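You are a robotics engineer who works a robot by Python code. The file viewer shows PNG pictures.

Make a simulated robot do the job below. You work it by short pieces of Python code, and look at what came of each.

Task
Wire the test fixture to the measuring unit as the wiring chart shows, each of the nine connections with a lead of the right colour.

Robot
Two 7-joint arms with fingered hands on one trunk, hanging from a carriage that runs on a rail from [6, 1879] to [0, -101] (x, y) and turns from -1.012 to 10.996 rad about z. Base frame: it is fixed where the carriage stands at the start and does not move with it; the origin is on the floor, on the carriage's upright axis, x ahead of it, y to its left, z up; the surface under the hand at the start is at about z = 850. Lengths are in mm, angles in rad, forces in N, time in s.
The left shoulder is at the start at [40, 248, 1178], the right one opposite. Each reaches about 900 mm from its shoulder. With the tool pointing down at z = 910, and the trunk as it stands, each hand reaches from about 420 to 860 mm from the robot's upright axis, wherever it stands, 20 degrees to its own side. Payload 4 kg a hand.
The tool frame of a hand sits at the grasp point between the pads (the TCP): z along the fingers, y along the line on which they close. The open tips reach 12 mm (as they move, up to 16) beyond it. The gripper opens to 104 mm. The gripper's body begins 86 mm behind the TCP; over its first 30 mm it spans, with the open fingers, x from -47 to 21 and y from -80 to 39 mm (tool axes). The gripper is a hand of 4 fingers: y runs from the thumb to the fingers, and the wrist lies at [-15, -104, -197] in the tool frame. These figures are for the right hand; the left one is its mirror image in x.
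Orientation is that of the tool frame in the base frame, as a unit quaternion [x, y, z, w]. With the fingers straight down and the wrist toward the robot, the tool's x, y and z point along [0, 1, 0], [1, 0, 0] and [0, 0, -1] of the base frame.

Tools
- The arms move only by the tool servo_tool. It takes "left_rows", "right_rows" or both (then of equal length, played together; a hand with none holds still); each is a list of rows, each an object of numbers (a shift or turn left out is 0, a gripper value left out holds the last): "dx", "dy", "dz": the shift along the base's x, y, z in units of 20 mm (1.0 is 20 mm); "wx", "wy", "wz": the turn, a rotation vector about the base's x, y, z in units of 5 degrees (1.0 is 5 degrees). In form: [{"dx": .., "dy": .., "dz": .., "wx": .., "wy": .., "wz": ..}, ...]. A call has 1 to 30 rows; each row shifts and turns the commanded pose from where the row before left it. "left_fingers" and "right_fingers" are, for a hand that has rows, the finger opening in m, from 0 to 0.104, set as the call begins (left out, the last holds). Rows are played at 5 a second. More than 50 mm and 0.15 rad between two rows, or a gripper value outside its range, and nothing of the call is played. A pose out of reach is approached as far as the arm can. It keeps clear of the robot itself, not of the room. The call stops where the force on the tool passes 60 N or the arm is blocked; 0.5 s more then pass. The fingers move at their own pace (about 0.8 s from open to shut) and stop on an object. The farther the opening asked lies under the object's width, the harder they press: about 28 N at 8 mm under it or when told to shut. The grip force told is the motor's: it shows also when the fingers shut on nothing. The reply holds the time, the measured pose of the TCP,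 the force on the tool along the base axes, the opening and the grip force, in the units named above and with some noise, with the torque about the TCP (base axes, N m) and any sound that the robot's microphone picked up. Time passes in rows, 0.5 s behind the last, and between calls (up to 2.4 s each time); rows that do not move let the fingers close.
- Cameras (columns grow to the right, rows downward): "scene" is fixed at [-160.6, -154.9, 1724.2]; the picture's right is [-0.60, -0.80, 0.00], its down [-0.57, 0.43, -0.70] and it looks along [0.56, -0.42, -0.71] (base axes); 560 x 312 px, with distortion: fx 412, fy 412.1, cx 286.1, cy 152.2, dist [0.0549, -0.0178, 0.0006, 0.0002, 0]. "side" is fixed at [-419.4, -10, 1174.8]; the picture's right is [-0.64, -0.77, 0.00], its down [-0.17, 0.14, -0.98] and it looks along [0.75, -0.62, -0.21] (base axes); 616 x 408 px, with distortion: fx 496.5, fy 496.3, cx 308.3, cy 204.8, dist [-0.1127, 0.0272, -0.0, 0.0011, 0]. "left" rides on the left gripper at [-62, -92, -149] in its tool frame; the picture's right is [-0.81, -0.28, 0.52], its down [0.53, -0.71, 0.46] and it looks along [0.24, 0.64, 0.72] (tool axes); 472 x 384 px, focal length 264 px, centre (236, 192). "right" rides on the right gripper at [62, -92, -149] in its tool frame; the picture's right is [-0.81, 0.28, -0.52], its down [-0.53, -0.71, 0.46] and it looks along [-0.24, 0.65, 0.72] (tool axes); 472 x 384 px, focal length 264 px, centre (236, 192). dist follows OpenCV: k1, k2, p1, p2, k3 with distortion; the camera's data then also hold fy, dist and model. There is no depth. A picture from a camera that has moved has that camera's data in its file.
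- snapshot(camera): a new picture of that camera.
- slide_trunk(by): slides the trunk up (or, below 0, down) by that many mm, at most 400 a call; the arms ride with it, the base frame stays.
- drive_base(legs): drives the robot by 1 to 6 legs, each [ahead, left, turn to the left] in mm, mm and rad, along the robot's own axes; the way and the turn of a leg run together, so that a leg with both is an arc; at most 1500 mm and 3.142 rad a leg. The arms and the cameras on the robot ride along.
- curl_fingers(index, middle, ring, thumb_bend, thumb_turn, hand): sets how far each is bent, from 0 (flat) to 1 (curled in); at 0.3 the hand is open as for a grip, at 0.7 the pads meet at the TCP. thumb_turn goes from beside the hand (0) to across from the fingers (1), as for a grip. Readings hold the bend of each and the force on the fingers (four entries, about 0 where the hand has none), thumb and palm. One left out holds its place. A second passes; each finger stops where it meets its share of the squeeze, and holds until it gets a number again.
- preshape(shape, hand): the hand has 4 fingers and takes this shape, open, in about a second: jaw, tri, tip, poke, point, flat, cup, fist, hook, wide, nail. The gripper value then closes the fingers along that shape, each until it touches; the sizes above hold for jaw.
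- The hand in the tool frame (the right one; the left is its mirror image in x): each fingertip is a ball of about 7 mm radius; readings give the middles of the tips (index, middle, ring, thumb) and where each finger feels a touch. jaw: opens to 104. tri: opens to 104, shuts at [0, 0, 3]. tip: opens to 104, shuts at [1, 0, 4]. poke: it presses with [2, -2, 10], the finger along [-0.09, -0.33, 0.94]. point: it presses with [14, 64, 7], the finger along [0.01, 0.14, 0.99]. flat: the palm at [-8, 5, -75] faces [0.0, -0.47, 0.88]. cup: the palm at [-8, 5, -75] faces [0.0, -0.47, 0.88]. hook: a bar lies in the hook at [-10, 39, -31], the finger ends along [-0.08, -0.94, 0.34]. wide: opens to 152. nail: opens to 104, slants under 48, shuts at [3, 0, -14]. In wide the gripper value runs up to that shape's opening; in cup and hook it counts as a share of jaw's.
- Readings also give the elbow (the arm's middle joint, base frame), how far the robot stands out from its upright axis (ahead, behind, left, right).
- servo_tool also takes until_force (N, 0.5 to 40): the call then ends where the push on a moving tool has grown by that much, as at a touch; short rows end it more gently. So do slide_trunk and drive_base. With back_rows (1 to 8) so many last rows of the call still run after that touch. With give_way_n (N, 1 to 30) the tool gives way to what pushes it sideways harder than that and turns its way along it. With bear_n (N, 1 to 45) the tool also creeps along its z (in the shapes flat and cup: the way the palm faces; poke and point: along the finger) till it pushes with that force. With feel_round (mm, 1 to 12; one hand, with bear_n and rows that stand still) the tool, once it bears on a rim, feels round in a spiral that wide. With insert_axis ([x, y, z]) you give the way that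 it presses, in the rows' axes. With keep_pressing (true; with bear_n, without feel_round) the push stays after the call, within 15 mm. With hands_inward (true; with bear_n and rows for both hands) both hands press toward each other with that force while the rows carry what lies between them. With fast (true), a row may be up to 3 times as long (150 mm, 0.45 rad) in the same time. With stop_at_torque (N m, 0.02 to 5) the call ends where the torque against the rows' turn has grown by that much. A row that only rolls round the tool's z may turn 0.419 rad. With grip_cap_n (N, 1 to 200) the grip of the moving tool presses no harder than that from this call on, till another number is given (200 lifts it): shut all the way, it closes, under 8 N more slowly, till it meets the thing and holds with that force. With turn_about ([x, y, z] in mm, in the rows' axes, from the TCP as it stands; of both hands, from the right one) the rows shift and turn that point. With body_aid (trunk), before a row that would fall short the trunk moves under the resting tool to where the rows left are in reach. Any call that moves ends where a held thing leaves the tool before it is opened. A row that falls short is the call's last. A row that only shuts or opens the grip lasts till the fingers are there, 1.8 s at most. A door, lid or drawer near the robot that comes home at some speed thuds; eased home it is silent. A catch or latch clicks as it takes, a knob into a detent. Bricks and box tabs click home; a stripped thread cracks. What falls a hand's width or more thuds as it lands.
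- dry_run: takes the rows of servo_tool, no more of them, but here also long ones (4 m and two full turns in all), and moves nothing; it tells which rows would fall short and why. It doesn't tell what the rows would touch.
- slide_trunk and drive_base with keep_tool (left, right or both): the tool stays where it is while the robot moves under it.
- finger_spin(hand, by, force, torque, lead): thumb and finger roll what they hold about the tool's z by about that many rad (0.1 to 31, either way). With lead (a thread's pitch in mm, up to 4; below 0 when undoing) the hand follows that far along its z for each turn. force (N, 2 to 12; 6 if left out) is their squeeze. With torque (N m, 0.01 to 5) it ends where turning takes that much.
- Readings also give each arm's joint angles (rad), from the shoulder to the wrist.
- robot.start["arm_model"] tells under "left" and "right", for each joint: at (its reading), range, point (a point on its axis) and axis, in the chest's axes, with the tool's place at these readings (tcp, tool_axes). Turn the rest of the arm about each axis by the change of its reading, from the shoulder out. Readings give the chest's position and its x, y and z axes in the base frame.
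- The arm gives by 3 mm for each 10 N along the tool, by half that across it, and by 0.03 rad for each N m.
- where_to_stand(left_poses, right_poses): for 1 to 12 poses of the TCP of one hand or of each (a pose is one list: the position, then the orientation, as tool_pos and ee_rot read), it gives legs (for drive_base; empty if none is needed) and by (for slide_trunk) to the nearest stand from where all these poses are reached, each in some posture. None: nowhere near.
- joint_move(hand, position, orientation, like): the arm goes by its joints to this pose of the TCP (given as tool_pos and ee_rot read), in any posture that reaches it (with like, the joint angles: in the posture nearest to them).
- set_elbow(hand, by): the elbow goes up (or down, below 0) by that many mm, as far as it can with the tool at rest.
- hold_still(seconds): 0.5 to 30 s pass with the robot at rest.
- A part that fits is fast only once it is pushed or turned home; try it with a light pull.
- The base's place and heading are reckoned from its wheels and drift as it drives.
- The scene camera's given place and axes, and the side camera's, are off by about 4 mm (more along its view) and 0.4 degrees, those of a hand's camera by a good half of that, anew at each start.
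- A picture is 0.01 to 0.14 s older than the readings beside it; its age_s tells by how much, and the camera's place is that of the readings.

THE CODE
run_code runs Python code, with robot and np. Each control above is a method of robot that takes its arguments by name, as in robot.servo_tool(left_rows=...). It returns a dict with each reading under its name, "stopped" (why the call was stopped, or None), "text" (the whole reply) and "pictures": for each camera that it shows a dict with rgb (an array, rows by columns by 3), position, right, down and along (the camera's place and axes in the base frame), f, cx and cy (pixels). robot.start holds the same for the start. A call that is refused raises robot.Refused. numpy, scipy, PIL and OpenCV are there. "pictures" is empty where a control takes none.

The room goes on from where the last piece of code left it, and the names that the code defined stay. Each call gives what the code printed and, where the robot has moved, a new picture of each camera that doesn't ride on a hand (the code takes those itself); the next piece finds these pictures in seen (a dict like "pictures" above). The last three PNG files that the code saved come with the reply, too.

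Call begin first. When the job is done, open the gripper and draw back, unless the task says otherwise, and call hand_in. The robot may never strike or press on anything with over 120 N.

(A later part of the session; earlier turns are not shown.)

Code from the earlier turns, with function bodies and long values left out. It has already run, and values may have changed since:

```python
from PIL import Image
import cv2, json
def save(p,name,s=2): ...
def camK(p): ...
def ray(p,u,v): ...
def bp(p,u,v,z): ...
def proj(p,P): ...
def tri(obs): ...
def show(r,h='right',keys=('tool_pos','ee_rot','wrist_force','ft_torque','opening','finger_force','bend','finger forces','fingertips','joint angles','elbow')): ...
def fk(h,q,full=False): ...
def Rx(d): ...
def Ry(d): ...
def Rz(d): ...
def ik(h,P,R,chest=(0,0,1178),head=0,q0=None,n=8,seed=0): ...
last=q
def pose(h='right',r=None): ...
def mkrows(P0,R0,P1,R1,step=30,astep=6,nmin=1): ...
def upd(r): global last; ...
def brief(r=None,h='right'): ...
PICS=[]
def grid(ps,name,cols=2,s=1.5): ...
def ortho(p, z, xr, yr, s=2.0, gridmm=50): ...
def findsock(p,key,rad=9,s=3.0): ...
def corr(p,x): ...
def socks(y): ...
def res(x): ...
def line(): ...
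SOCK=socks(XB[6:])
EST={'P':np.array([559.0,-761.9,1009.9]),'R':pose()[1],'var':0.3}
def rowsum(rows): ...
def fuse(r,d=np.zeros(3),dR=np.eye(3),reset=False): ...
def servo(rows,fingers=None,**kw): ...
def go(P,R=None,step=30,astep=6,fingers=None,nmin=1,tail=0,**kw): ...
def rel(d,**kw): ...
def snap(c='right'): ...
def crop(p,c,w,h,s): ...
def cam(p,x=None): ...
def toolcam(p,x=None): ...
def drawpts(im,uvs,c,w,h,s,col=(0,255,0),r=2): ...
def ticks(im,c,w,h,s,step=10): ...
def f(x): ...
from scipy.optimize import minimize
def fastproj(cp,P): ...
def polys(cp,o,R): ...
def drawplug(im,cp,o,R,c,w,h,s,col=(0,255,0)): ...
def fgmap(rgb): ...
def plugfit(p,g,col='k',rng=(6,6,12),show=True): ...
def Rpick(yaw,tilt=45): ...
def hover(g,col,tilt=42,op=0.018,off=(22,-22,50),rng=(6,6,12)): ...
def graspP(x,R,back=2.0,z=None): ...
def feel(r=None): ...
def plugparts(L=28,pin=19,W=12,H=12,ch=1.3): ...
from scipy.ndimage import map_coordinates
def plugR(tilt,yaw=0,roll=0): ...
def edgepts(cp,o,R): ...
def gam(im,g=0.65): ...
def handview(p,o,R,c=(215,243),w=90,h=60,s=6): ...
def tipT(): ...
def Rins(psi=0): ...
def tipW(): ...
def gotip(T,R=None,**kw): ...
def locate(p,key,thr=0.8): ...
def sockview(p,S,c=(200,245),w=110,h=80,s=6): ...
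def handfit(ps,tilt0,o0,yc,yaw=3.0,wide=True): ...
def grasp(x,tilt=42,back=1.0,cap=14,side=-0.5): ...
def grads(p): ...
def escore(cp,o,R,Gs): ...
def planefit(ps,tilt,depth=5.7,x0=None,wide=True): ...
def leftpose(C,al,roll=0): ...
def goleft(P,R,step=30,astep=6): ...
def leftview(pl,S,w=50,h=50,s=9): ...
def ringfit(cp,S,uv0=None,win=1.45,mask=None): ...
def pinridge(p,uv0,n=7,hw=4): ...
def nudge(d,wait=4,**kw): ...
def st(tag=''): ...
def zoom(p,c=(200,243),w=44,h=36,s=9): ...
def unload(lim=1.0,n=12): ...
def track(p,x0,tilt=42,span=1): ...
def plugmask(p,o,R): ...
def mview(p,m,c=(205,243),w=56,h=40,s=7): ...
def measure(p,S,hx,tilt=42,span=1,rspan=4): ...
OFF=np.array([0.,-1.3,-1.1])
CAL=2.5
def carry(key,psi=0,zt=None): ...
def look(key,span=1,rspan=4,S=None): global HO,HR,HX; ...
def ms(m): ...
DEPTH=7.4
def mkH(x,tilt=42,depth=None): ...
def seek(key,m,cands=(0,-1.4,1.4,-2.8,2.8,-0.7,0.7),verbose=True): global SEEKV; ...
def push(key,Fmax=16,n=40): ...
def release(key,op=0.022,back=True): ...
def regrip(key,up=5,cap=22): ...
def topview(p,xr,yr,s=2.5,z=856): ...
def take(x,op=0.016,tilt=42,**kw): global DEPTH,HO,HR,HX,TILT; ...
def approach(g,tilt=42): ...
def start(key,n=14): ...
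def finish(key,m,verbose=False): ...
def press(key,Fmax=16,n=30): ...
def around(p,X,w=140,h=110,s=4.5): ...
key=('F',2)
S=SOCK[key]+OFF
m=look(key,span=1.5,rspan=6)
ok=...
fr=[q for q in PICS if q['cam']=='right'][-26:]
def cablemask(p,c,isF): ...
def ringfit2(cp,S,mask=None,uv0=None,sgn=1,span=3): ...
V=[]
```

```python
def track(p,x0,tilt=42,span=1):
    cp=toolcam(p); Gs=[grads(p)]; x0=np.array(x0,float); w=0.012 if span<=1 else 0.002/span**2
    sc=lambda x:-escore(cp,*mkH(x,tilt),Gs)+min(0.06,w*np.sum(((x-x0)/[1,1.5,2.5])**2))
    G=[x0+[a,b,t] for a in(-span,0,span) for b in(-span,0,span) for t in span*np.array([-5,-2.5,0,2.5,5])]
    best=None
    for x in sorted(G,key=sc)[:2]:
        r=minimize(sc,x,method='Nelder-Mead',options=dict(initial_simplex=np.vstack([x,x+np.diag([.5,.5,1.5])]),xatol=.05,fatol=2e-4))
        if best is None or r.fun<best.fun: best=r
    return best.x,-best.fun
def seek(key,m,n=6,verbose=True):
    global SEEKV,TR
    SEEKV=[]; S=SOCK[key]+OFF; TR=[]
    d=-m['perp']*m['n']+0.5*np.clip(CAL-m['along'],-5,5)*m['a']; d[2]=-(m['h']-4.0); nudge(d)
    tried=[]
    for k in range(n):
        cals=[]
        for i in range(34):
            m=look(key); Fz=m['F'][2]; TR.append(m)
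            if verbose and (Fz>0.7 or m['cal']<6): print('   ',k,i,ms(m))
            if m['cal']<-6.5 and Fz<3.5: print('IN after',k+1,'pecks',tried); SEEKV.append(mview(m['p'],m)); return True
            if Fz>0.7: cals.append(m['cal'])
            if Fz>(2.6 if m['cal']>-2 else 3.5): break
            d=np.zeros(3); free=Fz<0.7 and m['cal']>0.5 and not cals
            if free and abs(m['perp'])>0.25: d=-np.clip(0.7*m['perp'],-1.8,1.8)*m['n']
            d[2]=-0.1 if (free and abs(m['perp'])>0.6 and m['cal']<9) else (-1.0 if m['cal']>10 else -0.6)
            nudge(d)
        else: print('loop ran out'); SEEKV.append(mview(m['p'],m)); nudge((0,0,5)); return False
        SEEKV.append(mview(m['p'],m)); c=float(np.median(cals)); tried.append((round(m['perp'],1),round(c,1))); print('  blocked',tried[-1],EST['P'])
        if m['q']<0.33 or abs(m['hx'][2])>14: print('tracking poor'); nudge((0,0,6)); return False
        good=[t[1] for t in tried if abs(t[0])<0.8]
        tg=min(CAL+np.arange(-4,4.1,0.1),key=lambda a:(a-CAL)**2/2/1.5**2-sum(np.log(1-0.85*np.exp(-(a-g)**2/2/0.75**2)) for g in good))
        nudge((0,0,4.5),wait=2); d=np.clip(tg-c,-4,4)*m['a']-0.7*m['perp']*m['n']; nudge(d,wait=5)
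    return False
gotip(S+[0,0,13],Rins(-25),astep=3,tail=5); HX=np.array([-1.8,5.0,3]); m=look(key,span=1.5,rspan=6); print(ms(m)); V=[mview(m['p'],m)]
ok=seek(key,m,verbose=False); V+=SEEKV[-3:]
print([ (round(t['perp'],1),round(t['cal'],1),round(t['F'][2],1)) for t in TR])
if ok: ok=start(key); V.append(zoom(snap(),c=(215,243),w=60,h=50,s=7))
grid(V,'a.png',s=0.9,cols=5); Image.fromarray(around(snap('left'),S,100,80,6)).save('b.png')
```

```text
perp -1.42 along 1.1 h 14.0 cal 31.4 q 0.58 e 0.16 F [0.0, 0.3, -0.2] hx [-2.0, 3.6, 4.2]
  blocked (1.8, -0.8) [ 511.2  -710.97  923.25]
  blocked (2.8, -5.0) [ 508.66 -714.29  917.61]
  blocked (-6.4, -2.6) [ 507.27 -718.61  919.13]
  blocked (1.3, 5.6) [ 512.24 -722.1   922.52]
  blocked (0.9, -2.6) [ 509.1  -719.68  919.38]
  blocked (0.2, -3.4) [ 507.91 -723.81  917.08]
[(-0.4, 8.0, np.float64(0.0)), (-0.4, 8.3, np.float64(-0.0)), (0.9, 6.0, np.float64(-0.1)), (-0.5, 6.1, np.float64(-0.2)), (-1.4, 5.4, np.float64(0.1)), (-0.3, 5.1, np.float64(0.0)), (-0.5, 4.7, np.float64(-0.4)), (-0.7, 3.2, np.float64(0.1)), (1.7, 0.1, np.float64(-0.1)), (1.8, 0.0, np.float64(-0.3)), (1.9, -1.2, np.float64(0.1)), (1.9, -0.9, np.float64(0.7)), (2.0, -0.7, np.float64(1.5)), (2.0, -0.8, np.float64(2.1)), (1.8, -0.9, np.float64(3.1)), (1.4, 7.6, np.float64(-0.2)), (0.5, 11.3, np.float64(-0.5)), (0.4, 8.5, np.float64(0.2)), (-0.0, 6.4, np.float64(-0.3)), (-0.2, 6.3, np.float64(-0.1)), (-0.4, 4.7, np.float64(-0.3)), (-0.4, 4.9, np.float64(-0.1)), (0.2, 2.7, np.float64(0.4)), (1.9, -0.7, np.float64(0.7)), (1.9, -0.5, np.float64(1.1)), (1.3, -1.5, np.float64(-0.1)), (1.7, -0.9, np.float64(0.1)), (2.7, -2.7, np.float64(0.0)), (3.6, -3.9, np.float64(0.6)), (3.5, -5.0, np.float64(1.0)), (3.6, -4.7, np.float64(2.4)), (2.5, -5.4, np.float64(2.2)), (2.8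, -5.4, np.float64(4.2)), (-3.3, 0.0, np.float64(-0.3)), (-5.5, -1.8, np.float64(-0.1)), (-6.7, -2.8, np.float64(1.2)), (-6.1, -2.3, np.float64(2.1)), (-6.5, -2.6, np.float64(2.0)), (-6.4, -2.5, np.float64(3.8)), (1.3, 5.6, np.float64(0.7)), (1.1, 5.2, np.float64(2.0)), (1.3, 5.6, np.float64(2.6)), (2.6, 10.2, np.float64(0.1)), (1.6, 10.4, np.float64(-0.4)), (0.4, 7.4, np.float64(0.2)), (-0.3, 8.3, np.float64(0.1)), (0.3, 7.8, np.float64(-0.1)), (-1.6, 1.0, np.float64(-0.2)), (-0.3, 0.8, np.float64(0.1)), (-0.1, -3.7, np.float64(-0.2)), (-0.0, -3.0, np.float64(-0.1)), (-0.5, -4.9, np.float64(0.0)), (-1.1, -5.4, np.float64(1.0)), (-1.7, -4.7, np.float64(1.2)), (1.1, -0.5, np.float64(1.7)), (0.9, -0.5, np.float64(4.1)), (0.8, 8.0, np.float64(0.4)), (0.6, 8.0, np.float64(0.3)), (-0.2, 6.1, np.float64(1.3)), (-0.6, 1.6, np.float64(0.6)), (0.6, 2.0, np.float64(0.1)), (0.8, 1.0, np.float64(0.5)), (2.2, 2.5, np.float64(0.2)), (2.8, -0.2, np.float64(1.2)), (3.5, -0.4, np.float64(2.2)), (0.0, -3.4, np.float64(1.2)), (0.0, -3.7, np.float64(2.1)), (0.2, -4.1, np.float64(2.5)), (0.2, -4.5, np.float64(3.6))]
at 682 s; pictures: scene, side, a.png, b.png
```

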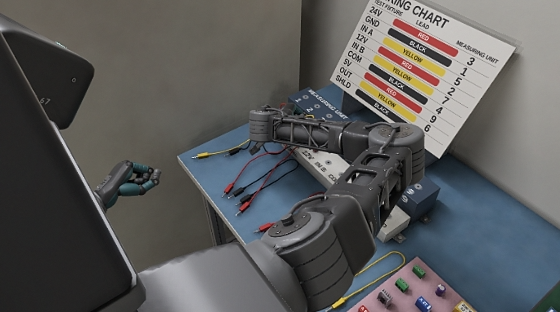

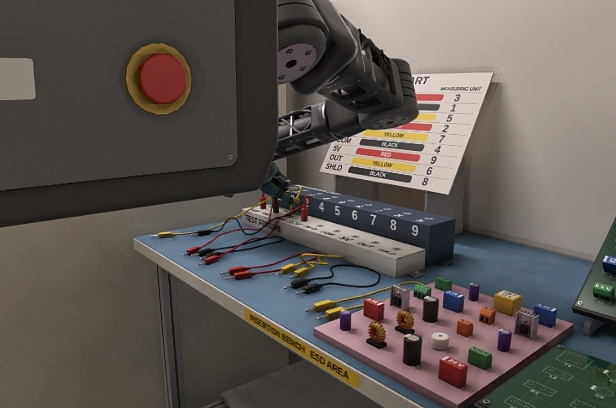

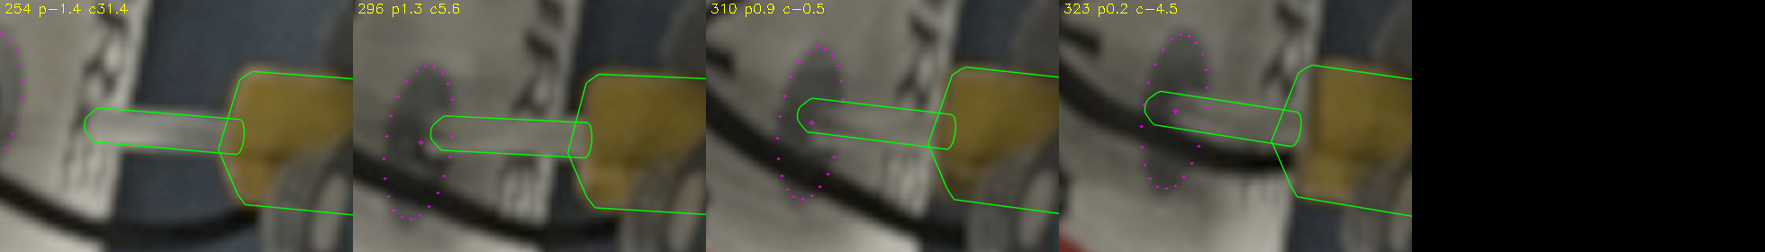

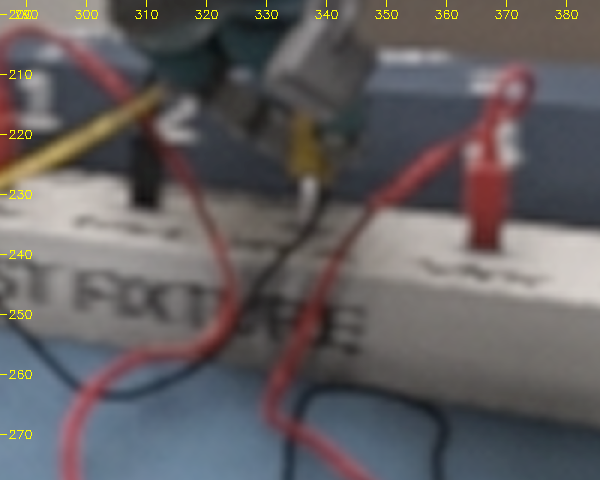

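```python
upd(robot.hold_still(seconds=1)); st(); feel(); print(EST['P'])
p=snap(); d=snap('side')
idx=[i for i,t in enumerate(TR)]
grid([zoom(t['p'],c=(205,240),w=60,h=46,s=5) for t in (TR[7],TR[14],TR[22],TR[26],TR[30],TR[32],TR[33],TR[38],TR[41],TR[52],TR[-1])]+[zoom(p,c=(205,240),w=60,h=46,s=5)],'a.png',s=1,cols=6)
Image.fromarray(np.hstack([around(d,S,80,60,8),crop(p,(215,240),160,120,4)])).save('b.png')
```

```text
F [-0.33, 0.65, 0.19] gf 5.3 [1.8, 9.9, 5.1] [-1.9, -11.8, 3.6] [507.8, -727.6, 922.2]
  ff [6.1, 0.1, 0.0, 0.0, 6.5, 0.0] tips [1.8, 9.9, 5.1] [-1.9, -11.8, 3.6] touch [[1.1, 5.4, 5.2], None, None, [-0.3, -6.3, 4.1]] tq [0.0, -0.02, -0.02] bend [0.66, 1.0, 1.0, 0.69, 1.0] {}
[ 508.07 -727.85  921.52]
at 683 s; pictures: scene, side, a.png, b.png
```

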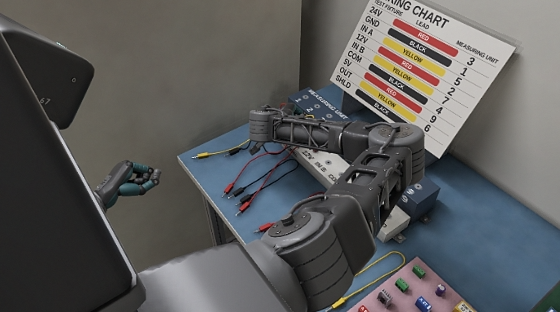

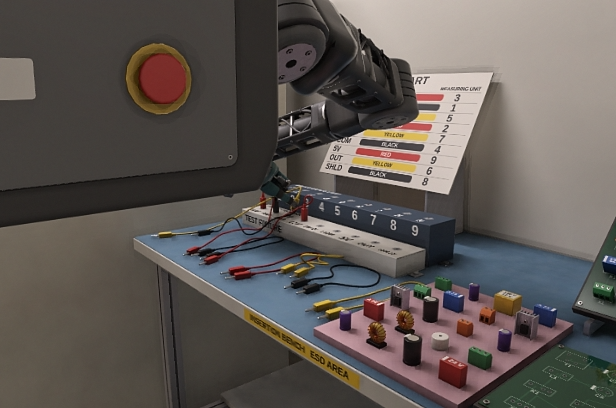

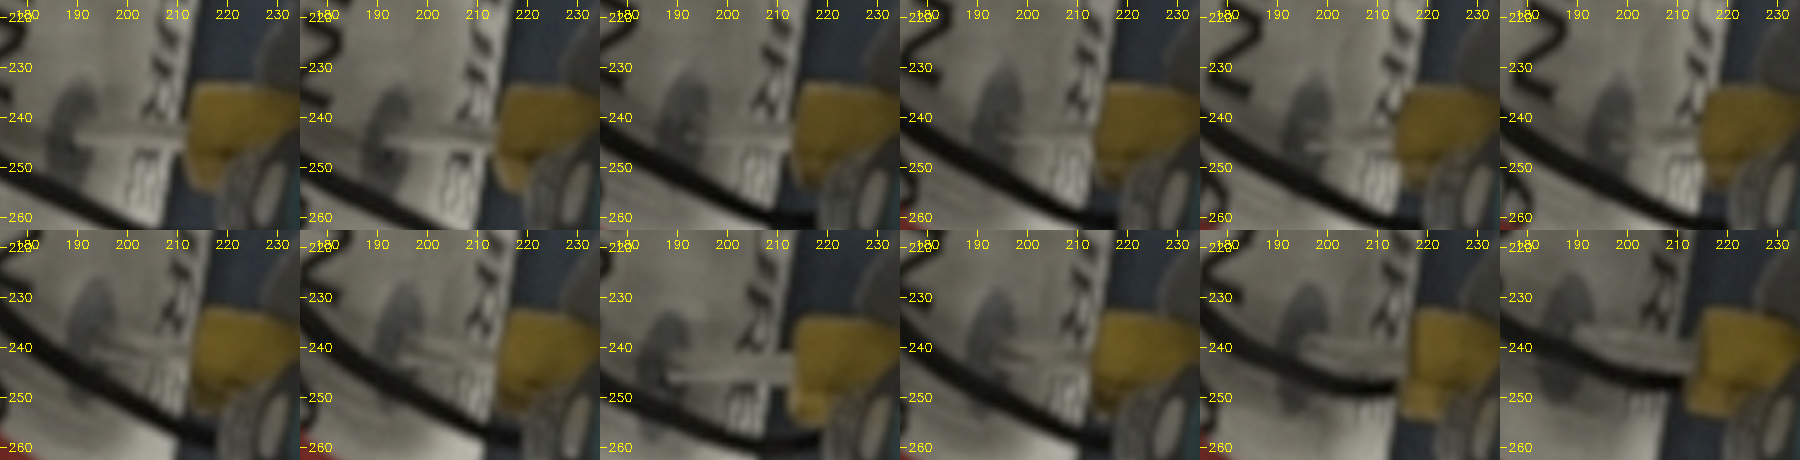

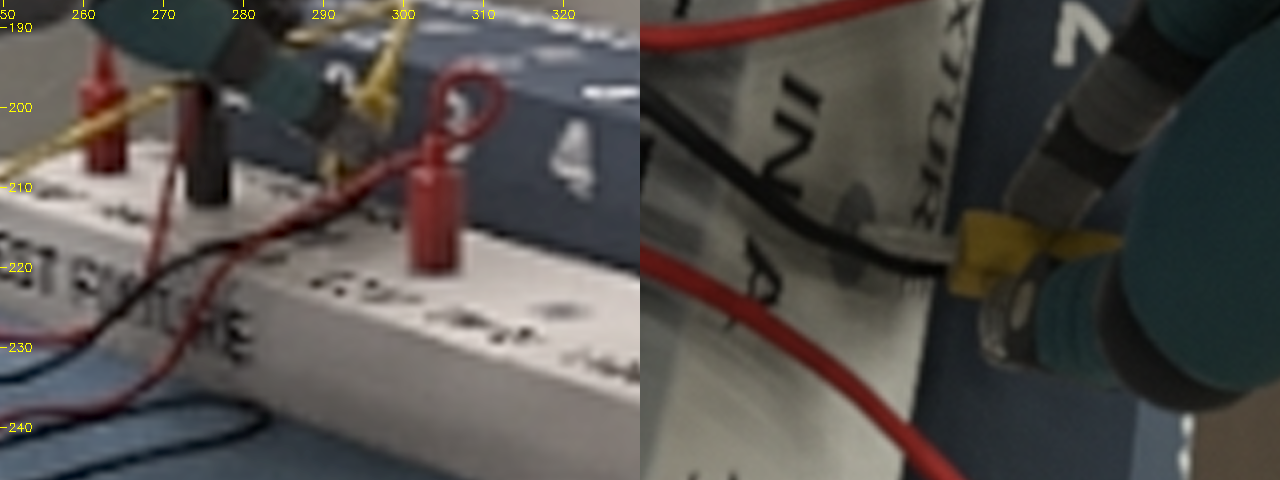

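```python
rel((0,6,45),step=6,until_force=3); feel()
go((520,-660,990),Rpick(0,-40),step=15,astep=4); go((590,-560,975),Rpick(0,0),step=15,astep=4)
go((625,-455,895),Rpick(0,20),step=15,astep=4,tail=2); feel(); p=snap()
r=go((625,-455,860),step=1.2,until_force=2.5); brief(); feel()
servo([{}]*5,fingers=0.02); pa=snap(); rel((0,0,40),step=6)
go((590,-620,1010),Rpick(0,-5),tail=2); pb=snap()
go((560,-720,1020),Rpick(0,-10),tail=2); pc=snap()
grid([crop(p,(220,240),236,192,2),crop(pa,(220,240),236,192,2)],'a.png',s=1); grid([pb,pc,snap('left')],'b.png',s=1.35,cols=3)
```

```text
ff [6.2, 0.0, 0.1, 0.1, 6.2, 0.0] tips [1.8, 9.9, 5.1] [-1.9, -11.8, 3.6] touch [[0.9, 5.1, 5.1], None, None, [-0.8, -6.9, 4.0]] tq [0.0, -0.03, -0.01] bend [0.66, 1.0, 1.0, 0.69, 1.0] {}
  ff [6.2, 0.1, 0.0, 0.1, 6.2, 0.0] tips [1.8, 9.9, 5.1] [-1.9, -11.8, 3.6] touch [[1.3, 4.7, 4.6], None, None, [-0.5, -7.4, 4.4]] tq [0.02, 0.0, 0.01] bend [0.66, 1.0, 1.0, 0.69, 1.0] {}
STOPPED stopped in row 29 (right hand): the force on the tool changed by as much as was asked; the commanded pose now lies on the row's line, as far along as the tool got
right P [ 625.3 -457.   864.2] z-axis [ 0.    0.34 -0.94] F [0.0, 1.0, 0.4] op 0.8 gf 6.9 elb [185.9, -607.9, 1132.8] q [ 0.83  1.05 -1.08  1.39  1.4  -0.63  0.32] stop stopped in row 29 (right hand): the force on the tool changed by as much as was asked; the commanded pose now lies on the row's line, as far along as the tool got
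  ff [8.0, 0.0, 0.0, 0.1, 8.2, 0.0] tips [2.5, 8.5, 4.9] [-1.9, -11.8, 3.6] touch [[0.5, 5.2, 5.0], None, None, [-0.9, -6.2, 3.9]] tq [-0.02, 0.06, -0.02] bend [0.66, 1.0, 1.0, 0.69, 1.0] {}
at 706 s; pictures: scene, side, a.png, b.png
```

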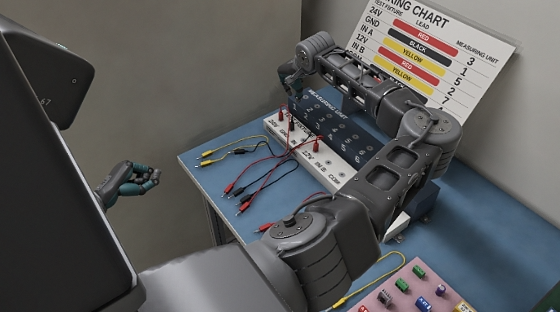

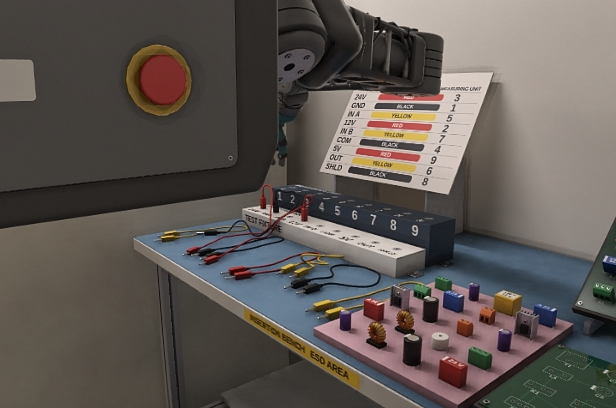

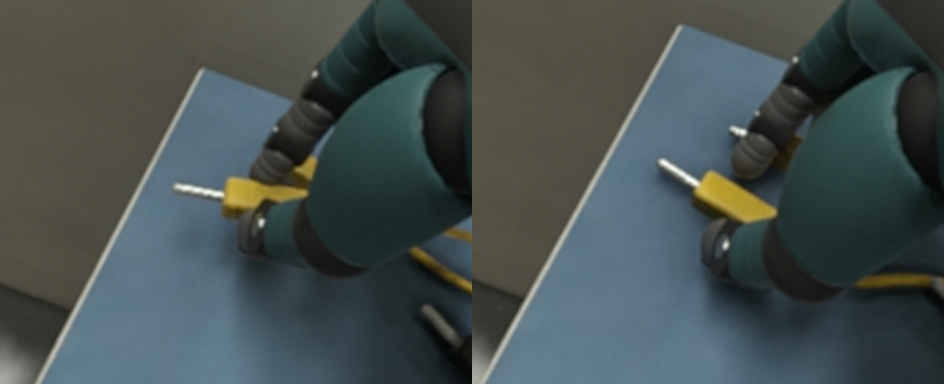

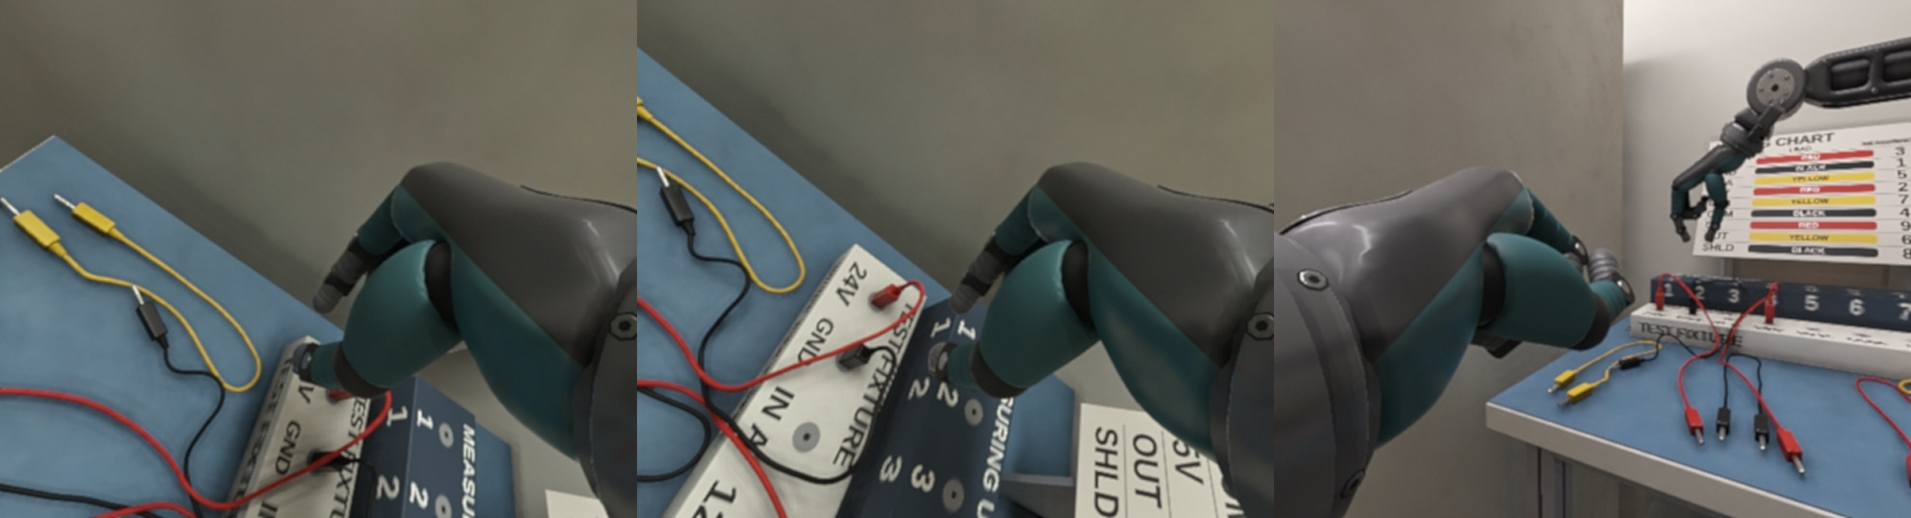

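```python
def seek(key,m,n=3,verbose=False):
    global SEEKV,TR
    SEEKV=[]; S=SOCK[key]+OFF; TR=[]; tried=[]
    d=-m['perp']*m['n']+0.5*np.clip(CAL-m['along'],-5,5)*m['a']; d[2]=-(m['h']-4.5); nudge(d)
    def log(): print(' '.join('%.1f/%.0f/%.1f'%(t['perp'],t['cal'],t['F'][2]) for t in TR))
    for k in range(n):
        cals=[]; F0=None
        for i in range(36):
            m=look(key); TR.append(m)
            if F0 is None: F0=float(np.clip(m['F'][2],-0.3,0.5))
            Fz=m['F'][2]-F0
            if m['cal']<-4.2 and Fz<2.2 and (not cals or cals[0]-m['cal']>2.5 or Fz<0.8): print('IN after',k+1,'pecks',tried); SEEKV.append(mview(m['p'],m)); log(); return True
            if Fz>0.8: cals.append(m['cal'])
            if Fz>2.4: break
            d=np.zeros(3); free=Fz<0.7 and m['cal']>-2 and not cals
            if free and abs(m['perp'])>0.3: d=-np.clip(0.7*m['perp'],-1.8,1.8)*m['n']
            d[2]=(0.0 if m['cal']<3 else -0.1) if (free and abs(m['perp'])>0.7 and m['cal']<9) else (-1.0 if m['cal']>10 else -0.6)
            nudge(d)
        else: print('loop ran out'); SEEKV.append(mview(m['p'],m)); nudge((0,0,7)); log(); return False
        SEEKV.append(mview(m['p'],m)); c=float(np.median(cals)); tried.append((round(m['perp'],1),round(c,1))); print('  blocked',tried[-1],EST['P'])
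        nudge((0,0,7),wait=5)
        if m['q']<0.33 or abs(m['hx'][2])>12 or k==n-1: log(); return False
        good=[t[1] for t in tried if abs(t[0])<0.8]
        tg=min(CAL+np.arange(-4,4.1,0.1),key=lambda a:(a-CAL)**2/2/1.5**2-sum(np.log(1-0.85*np.exp(-(a-g)**2/2/0.75**2)) for g in good))
        nudge(np.clip(tg-c,-3,3)*m['a'],wait=4)
    return False
def start(key,n=16):
    zs=[]; z0=last['right_tool_pos'][2]; out=[]; kw={}; cap=11
    for i in range(n):
        F=np.array(last['right_mean force']); lat=np.clip(F[:2]*0.3,-0.4,0.4)*(np.abs(F[:2])>0.6)
        sunk=z0-np.mean(zs[-2:]) if zs else 0; kw={}
        if cap==11 and F[2]>6 and sunk>3: cap=15; kw=dict(grip_cap_n=15)
        nudge((lat[0],lat[1],-1.0),wait=3,**kw); zs.append(last['right_tool_pos'][2]); Fz=last['right_mean force'][2]; tp=last['right_fingertips']
        out.append('%.0f:%.1f'%(z0-zs[-1],Fz)); sunk=z0-np.mean(zs[-2:])
        if Fz>(10 if sunk>3 else 7) or sunk>8.5: break
        if abs(tp[0][0]-tp[3][0])>7 or last['stopped']: print('pinch skewed',last['stopped']); return False
    print('start',' '.join(out)); return sunk>5
cb=cam(pb); A=bp(cb,8/1.35,202/1.35,856); B=bp(cb,38/1.35,232/1.35,858); print(A,B,np.degrees(np.arctan2(-(A-B)[0],(A-B)[1])))
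g=(B[0],B[1],np.degrees(np.arctan2(-(A-B)[0],(A-B)[1])))
approach(g); x,p,im=hover(g,'y',op=0.016,rng=(8,9,18))
grid([im,p],'a.png',s=1)
```

```text
[ 630.95 -423.86  856.  ] [ 621.79 -452.6   858.  ] -17.685060785484335
right P [ 636.3 -479.5  904.9] z-axis [ 0.2   0.63 -0.75] F [0.53, 0.5, 0.08] op 14.3 gf 0.0 elb [155.7, -622.1, 1138.2] q [ 0.71  1.14 -0.97  1.41  1.71 -0.43  0.45] stop None
plug [ 621.61 -453.58  -12.6 ] 1020
at 709 s; pictures: scene, side, a.png
```

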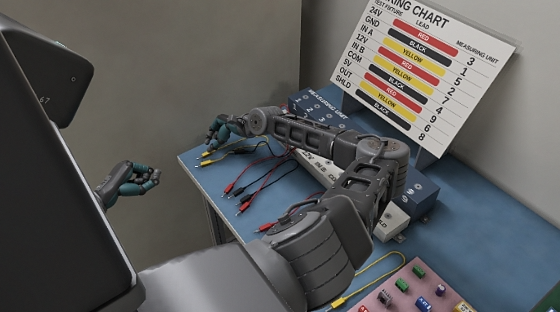

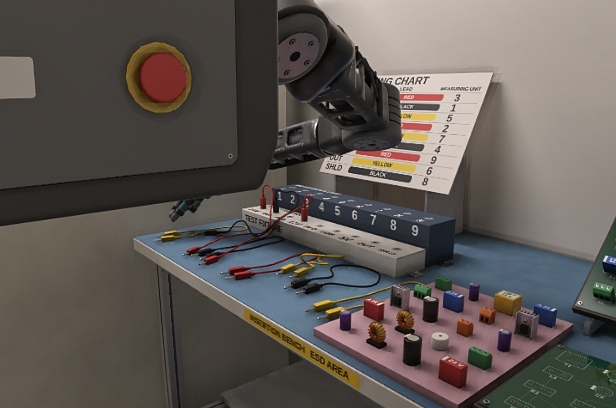

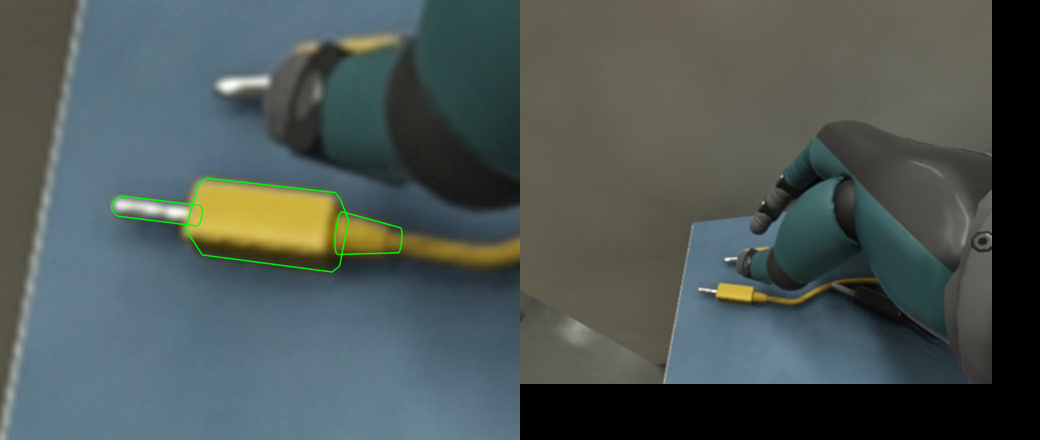

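```python
V=take(x,side=-0.3)
key=('F',2); m=carry(key,psi=-12,zt=990); print(ms(m)); V.append(mview(m['p'],m,c=(200,243),w=80,h=60,s=6))
grid(V,'a.png',s=1,cols=3); grid([m['p'],around(snap('left'),S,118,96,4)],'b.png',s=1.5)
```

```text
STOPPED stopped in row 10 (right hand): the force on the tool changed by as much as was asked; the commanded pose now lies on the row's line, as far along as the tool got
touch [ 622.3 -458.4  861.3] [-0.4, 0.2, 0.5]
  ff [0.0, 0.0, 0.1, 0.0, 0.6, 0.1] tips [0.1, 15.3, 4.4] [-0.2, -15.8, 3.0] touch [None, None, None, [-4.6, -18.3, 11.1]] tq [-0.04, 0.02, 0.02] bend [0.63, 0.93, 0.95, 0.63, 1.0] {}
grip 9.9 5.2 [-0.04, 0.22, 0.36]
  ff [4.4, 0.1, 0.0, 0.1, 4.4, 0.0] tips [0.7, 10.4, 3.5] [-0.5, -12.1, 3.7] touch [[1.1, 5.5, 5.1], None, None, [-0.1, -6.0, 2.9]] tq [-0.01, 0.01, 0.02] bend [0.67, 0.99, 1.0, 0.66, 1.0] {}
  ff [4.3, 0.0, 0.1, 0.1, 4.1, 0.1] tips [0.7, 10.4, 3.5] [0.6, -11.5, 2.3] touch [[1.4, 5.9, 3.7], None, None, [1.0, -5.4, 3.3]] tq [0.02, -0.02, 0.01] bend [0.67, 0.99, 1.0, 0.66, 1.0] {}
  planefit [-0.95  4.41  0.5 ] score 0.64 tip [24.73 -1.25 29.94]
DEPTH 5.7
right P [ 506.5 -708.6  939.8] z-axis [-0.14 -0.73 -0.67] F [0.05, 0.26, -0.24] op 9.5 gf 5.0 elb [110.9, -654.1, 1198.3] q [ 0.8   1.39 -1.16  1.77  0.29 -1.24  0.68] stop None
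  ff [4.4, 0.1, 0.1, 0.0, 4.3, 0.0] tips [0.8, 9.5, 3.8] [2.2, -12.1, 2.8] touch [[0.9, 4.8, 4.9], None, None, [2.0, -5.6, 3.7]] tq [0.01, 0.01, 0.0] bend [0.67, 0.99, 1.0, 0.66, 1.0] {}
perp 2.10 along 0.8 h 11.2 cal 23.5 q 0.50 e 0.17 F [0.0, 0.3, -0.2] hx [-1.5, 6.4, -3.3]
at 727 s; pictures: scene, side, a.png, b.png
```

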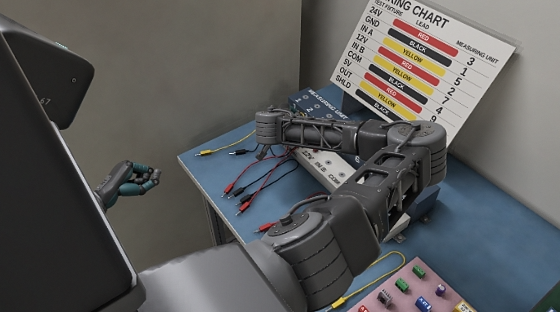

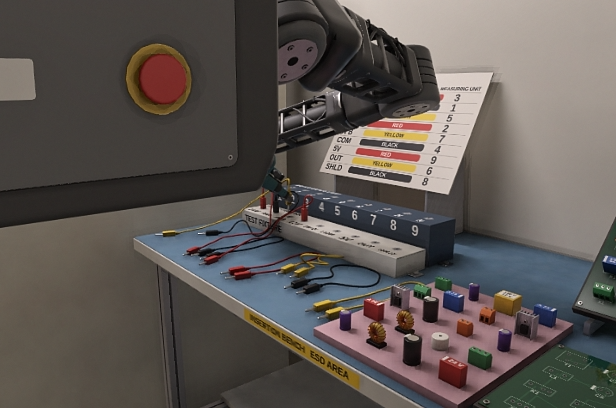

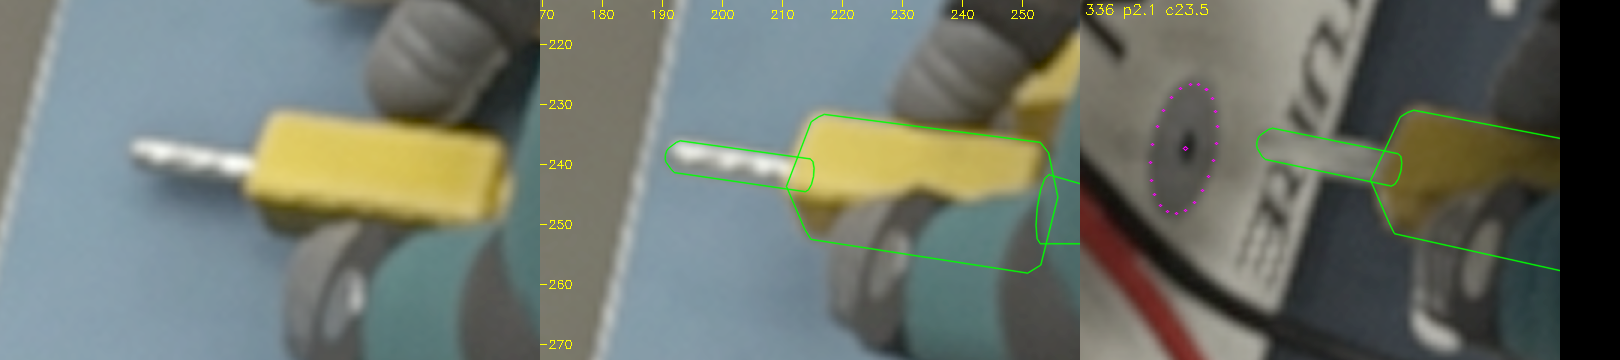

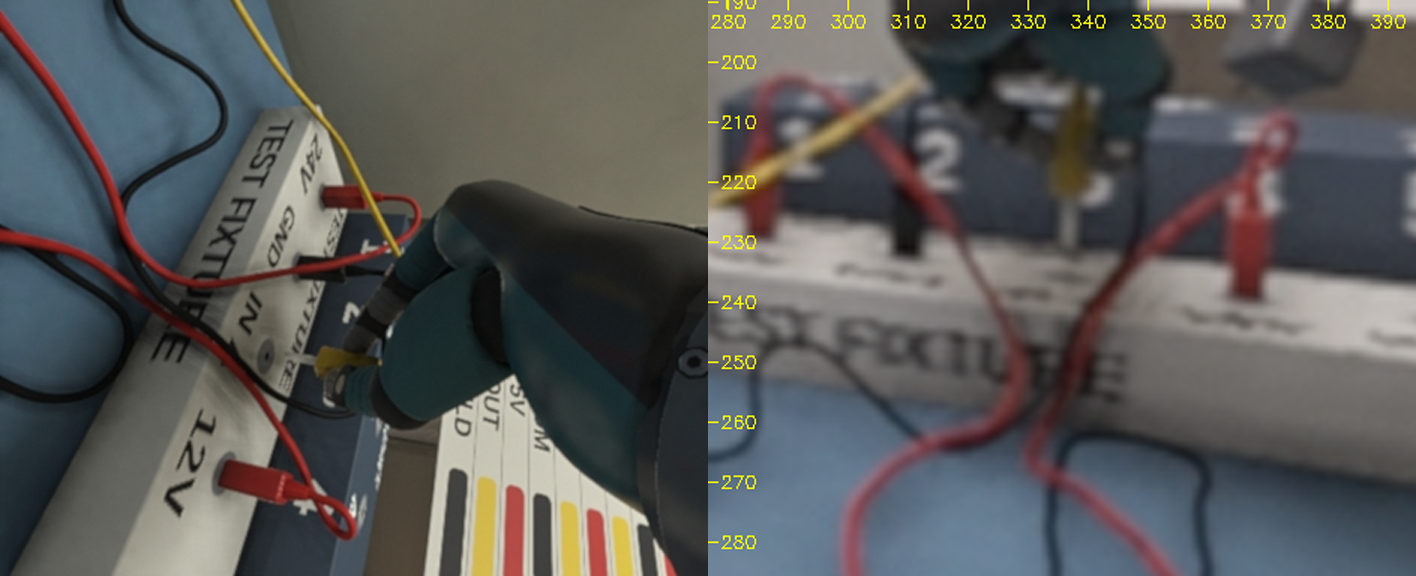

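```python
m=look(key,span=1.5); print(ms(m))
ok=seek(key,m,n=2); V=SEEKV[-3:]
if ok: ok=start(key); V.append(zoom(snap(),c=(215,243),w=60,h=50,s=7))
grid(V,'a.png',s=0.9,cols=5); print(ok)
```

```text
perp 2.07 along 0.8 h 11.2 cal 23.5 q 0.51 e 0.17 F [0.0, 0.3, -0.2] hx [-1.5, 6.4, -3.3]
  blocked (-0.2, -0.1) [ 507.01 -709.79  924.77]
IN after 2 pecks [(-0.2, -0.1)]
0.1/10/-0.1 -1.4/9/-0.3 0.4/9/-0.4 -0.5/8/-0.1 -0.8/5/-0.0 -0.7/5/0.0 -0.7/5/-0.5 -0.3/4/-0.2 -0.7/4/-0.1 -0.5/3/-0.2 -0.4/3/-0.3 -0.7/2/-0.3 0.8/3/-0.2 0.7/1/-0.7 1.3/1/-0.2 -1.2/1/-0.1 -0.5/-0/0.8 -0.7/0/1.6 -0.5/-0/1.1 -0.3/-0/2.0 -0.2/0/3.6 0.4/12/-0.2 0.4/8/-0.1 0.5/9/-0.3 1.0/5/-0.4 -0.2/9/-0.2 0.4/5/-0.2 0.4/3/-0.4 0.0/2/-0.3 -0.0/2/-0.0 -0.0/2/-0.2 0.2/2/0.1 0.3/2/0.3 0.5/1/0.3 1.0/1/1.2 0.9/1/1.4 1.1/-2/0.1 0.9/-5/-0.2
start 2:0.4 1:1.1 2:2.2 3:3.1 4:3.7 4:2.6 6:2.6 8:2.5 7:3.6 9:4.0 10:4.6
True
at 782 s; pictures: scene, side, a.png
```

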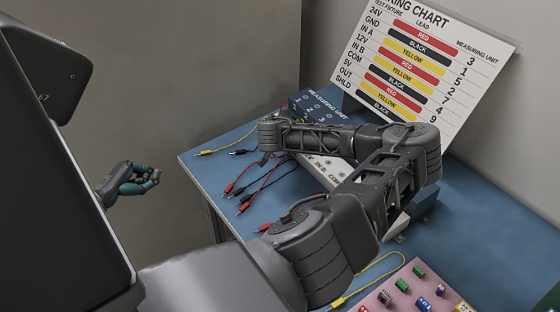

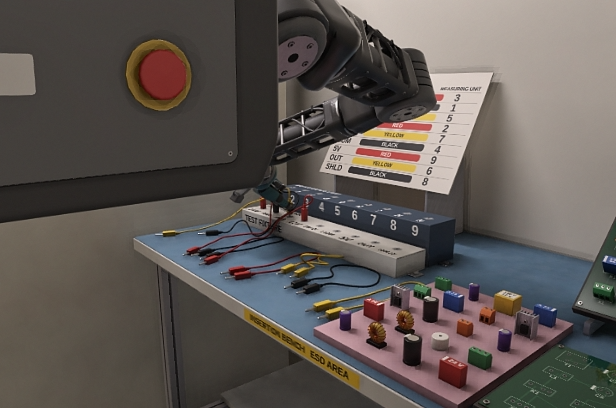

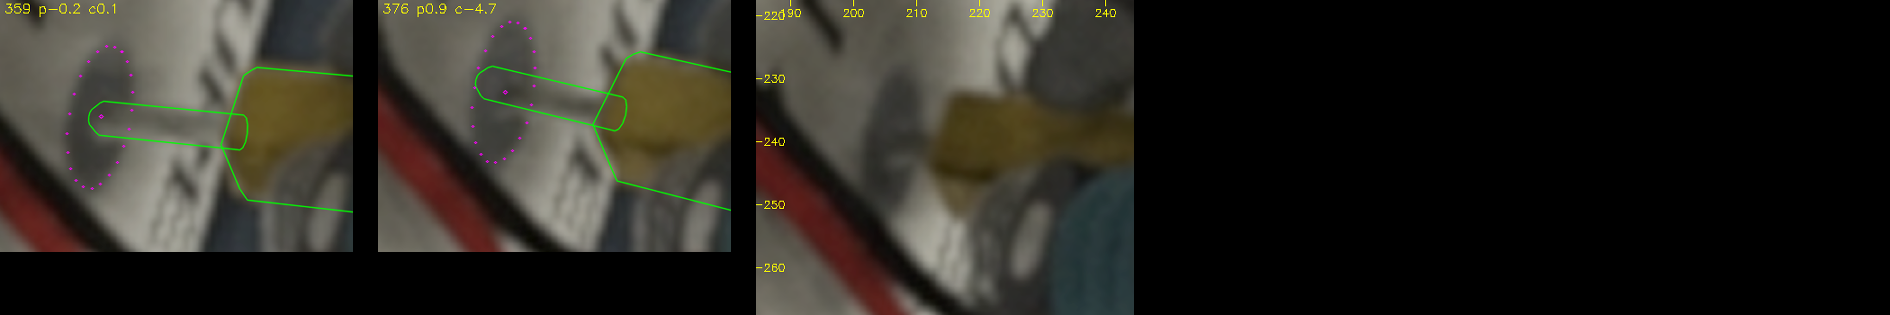

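```python
def regrip(key,up=5,cap=22):
    unload(1.5); servo([{}]*5,fingers=0.018)
    f=EST['R'][:,2].copy(); f[2]=0; f/=np.linalg.norm(f); v=f*(DEPTH-2.2); v[2]=up
    nudge(v,wait=4); p=snap()
    servo([{}]*7,fingers=0.0,grip_cap_n=cap); st('regrip')
    for i in range(4):
        F=np.array(last['right_mean force'])
        if np.abs(F[:2]).max()<1.0: break
        nudge(np.r_[np.clip(F[:2]*0.4,-1,1),0],wait=3)
    return zoom(p,c=(215,243),w=60,h=50,s=7)
V=[regrip(key,up=4),press(key)]
V+=release(key)
go((470,-600,1050),Rpick(0,-10),tail=2); p=snap()
grid(V,'a.png',s=0.9,cols=5); grid([p,snap('left')],'b.png',s=1.7)
```

```text
unloaded F [-0.29, -0.27, -1.11] gf 5.3 [1.6, 9.6, 3.1] [0.4, -12.5, 2.9] [505.6, -711.8, 915.1]
regrip F [0.32, 0.02, -0.04] gf 22.1 [0.7, 10.2, 3.4] [0.0, -9.5, 2.6] [503.8, -716.6, 916.6]
press -1:0.9 -1:3.7 -0:6.2 -1:6.4 -1:8.0 1:9.7 1:9.4 2:11.2 2:11.1 5:8.7 5:9.8 6:11.7 7:13.7 7:14.8 7:16.7
end F [-1.53, 1.25, 16.7] gf 21.9 [0.7, 10.2, 3.4] [0.3, -9.4, 1.8] [503.2, -715.6, 909.4]
unloaded F [2.87, -2.08, 0.41] gf 22.5 [0.4, 10.3, 2.5] [2.6, -9.9, 1.1] [503.4, -716.4, 911.5]
back F None gf 0.1 [0.0, 18.4, 4.2] [1.2, -18.8, 2.7] [512.7, -663.0, 989.1]
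at 817 s; pictures: scene, side, a.png, b.png
```

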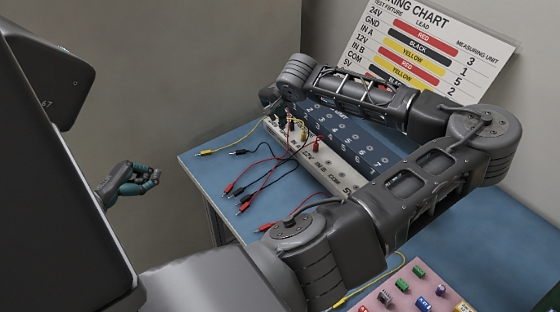

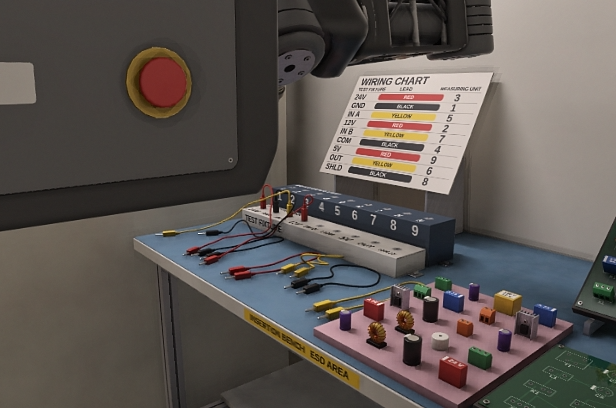

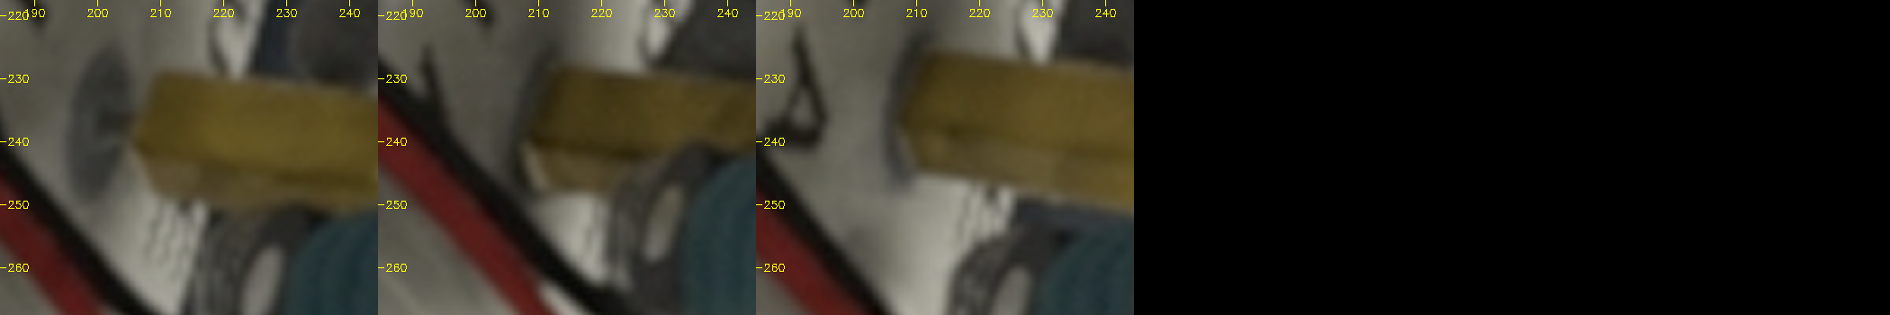

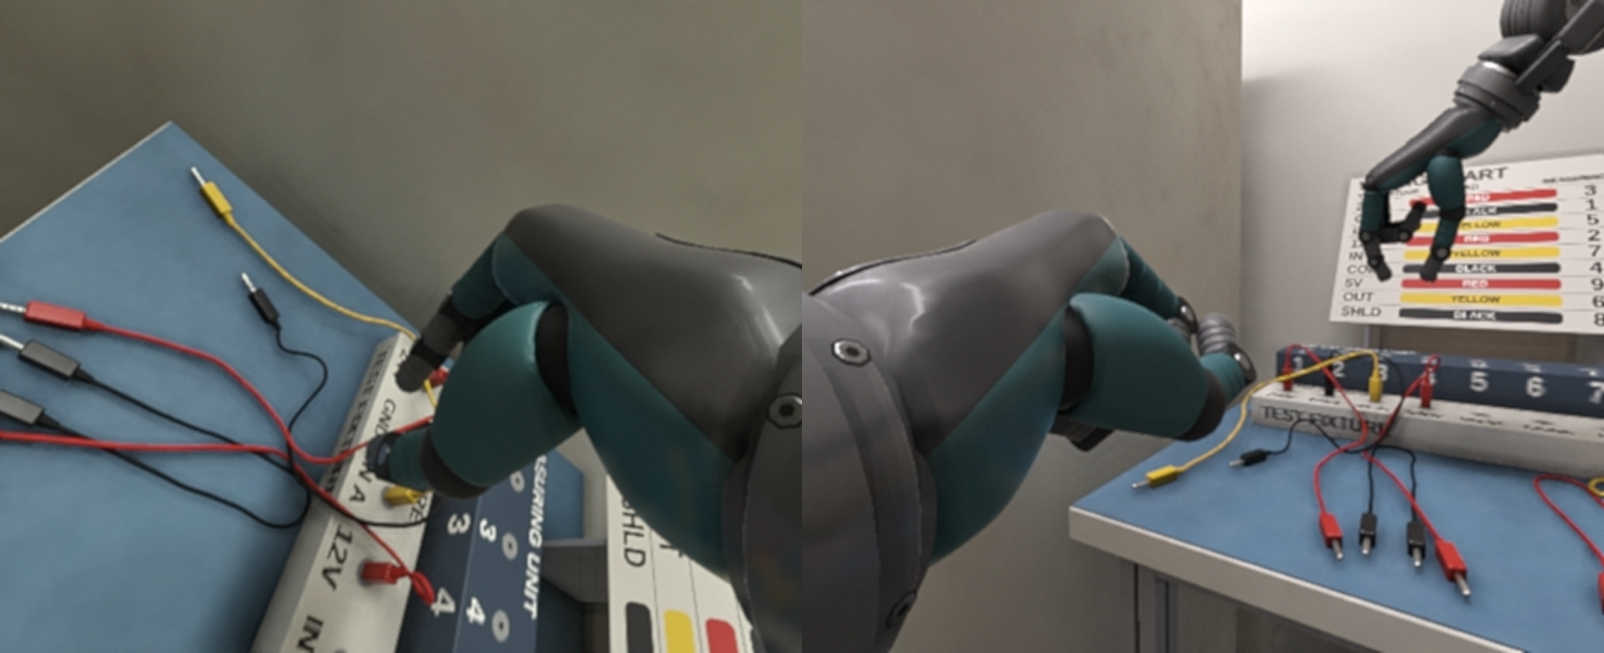

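```python
go((330,-640,1030),Rpick(0,0),tail=2); brief(); pa=snap()
go((220,-640,1030),Rpick(0,0),tail=2); brief(); pb=snap()
grid([topview(pa,(210,510),(-700,-400),2.4),topview(pb,(70,370),(-700,-400),2.4)],'a.png',s=1)
```

```text
right P [ 331.2 -638.8 1029.3] z-axis [-0.    0.01 -1.  ] F [-0.54, 0.35, 0.23] op 22.1 gf 0.1 elb [-108.7, -617.0, 1333.1] q [ 1.09  2.21 -1.37  2.17  1.74 -0.61 -0.05] stop None
right P [ 219.5 -640.7 1026.9] z-axis [-0.  0. -1.] F [-0.12, 0.0, 0.1] op 22.1 gf 0.1 elb [-199.5, -540.2, 1339.7] q [ 1.22  2.56 -1.56  2.32  1.94 -0.62 -0.43] stop None
at 820 s; pictures: scene, side, a.png
```

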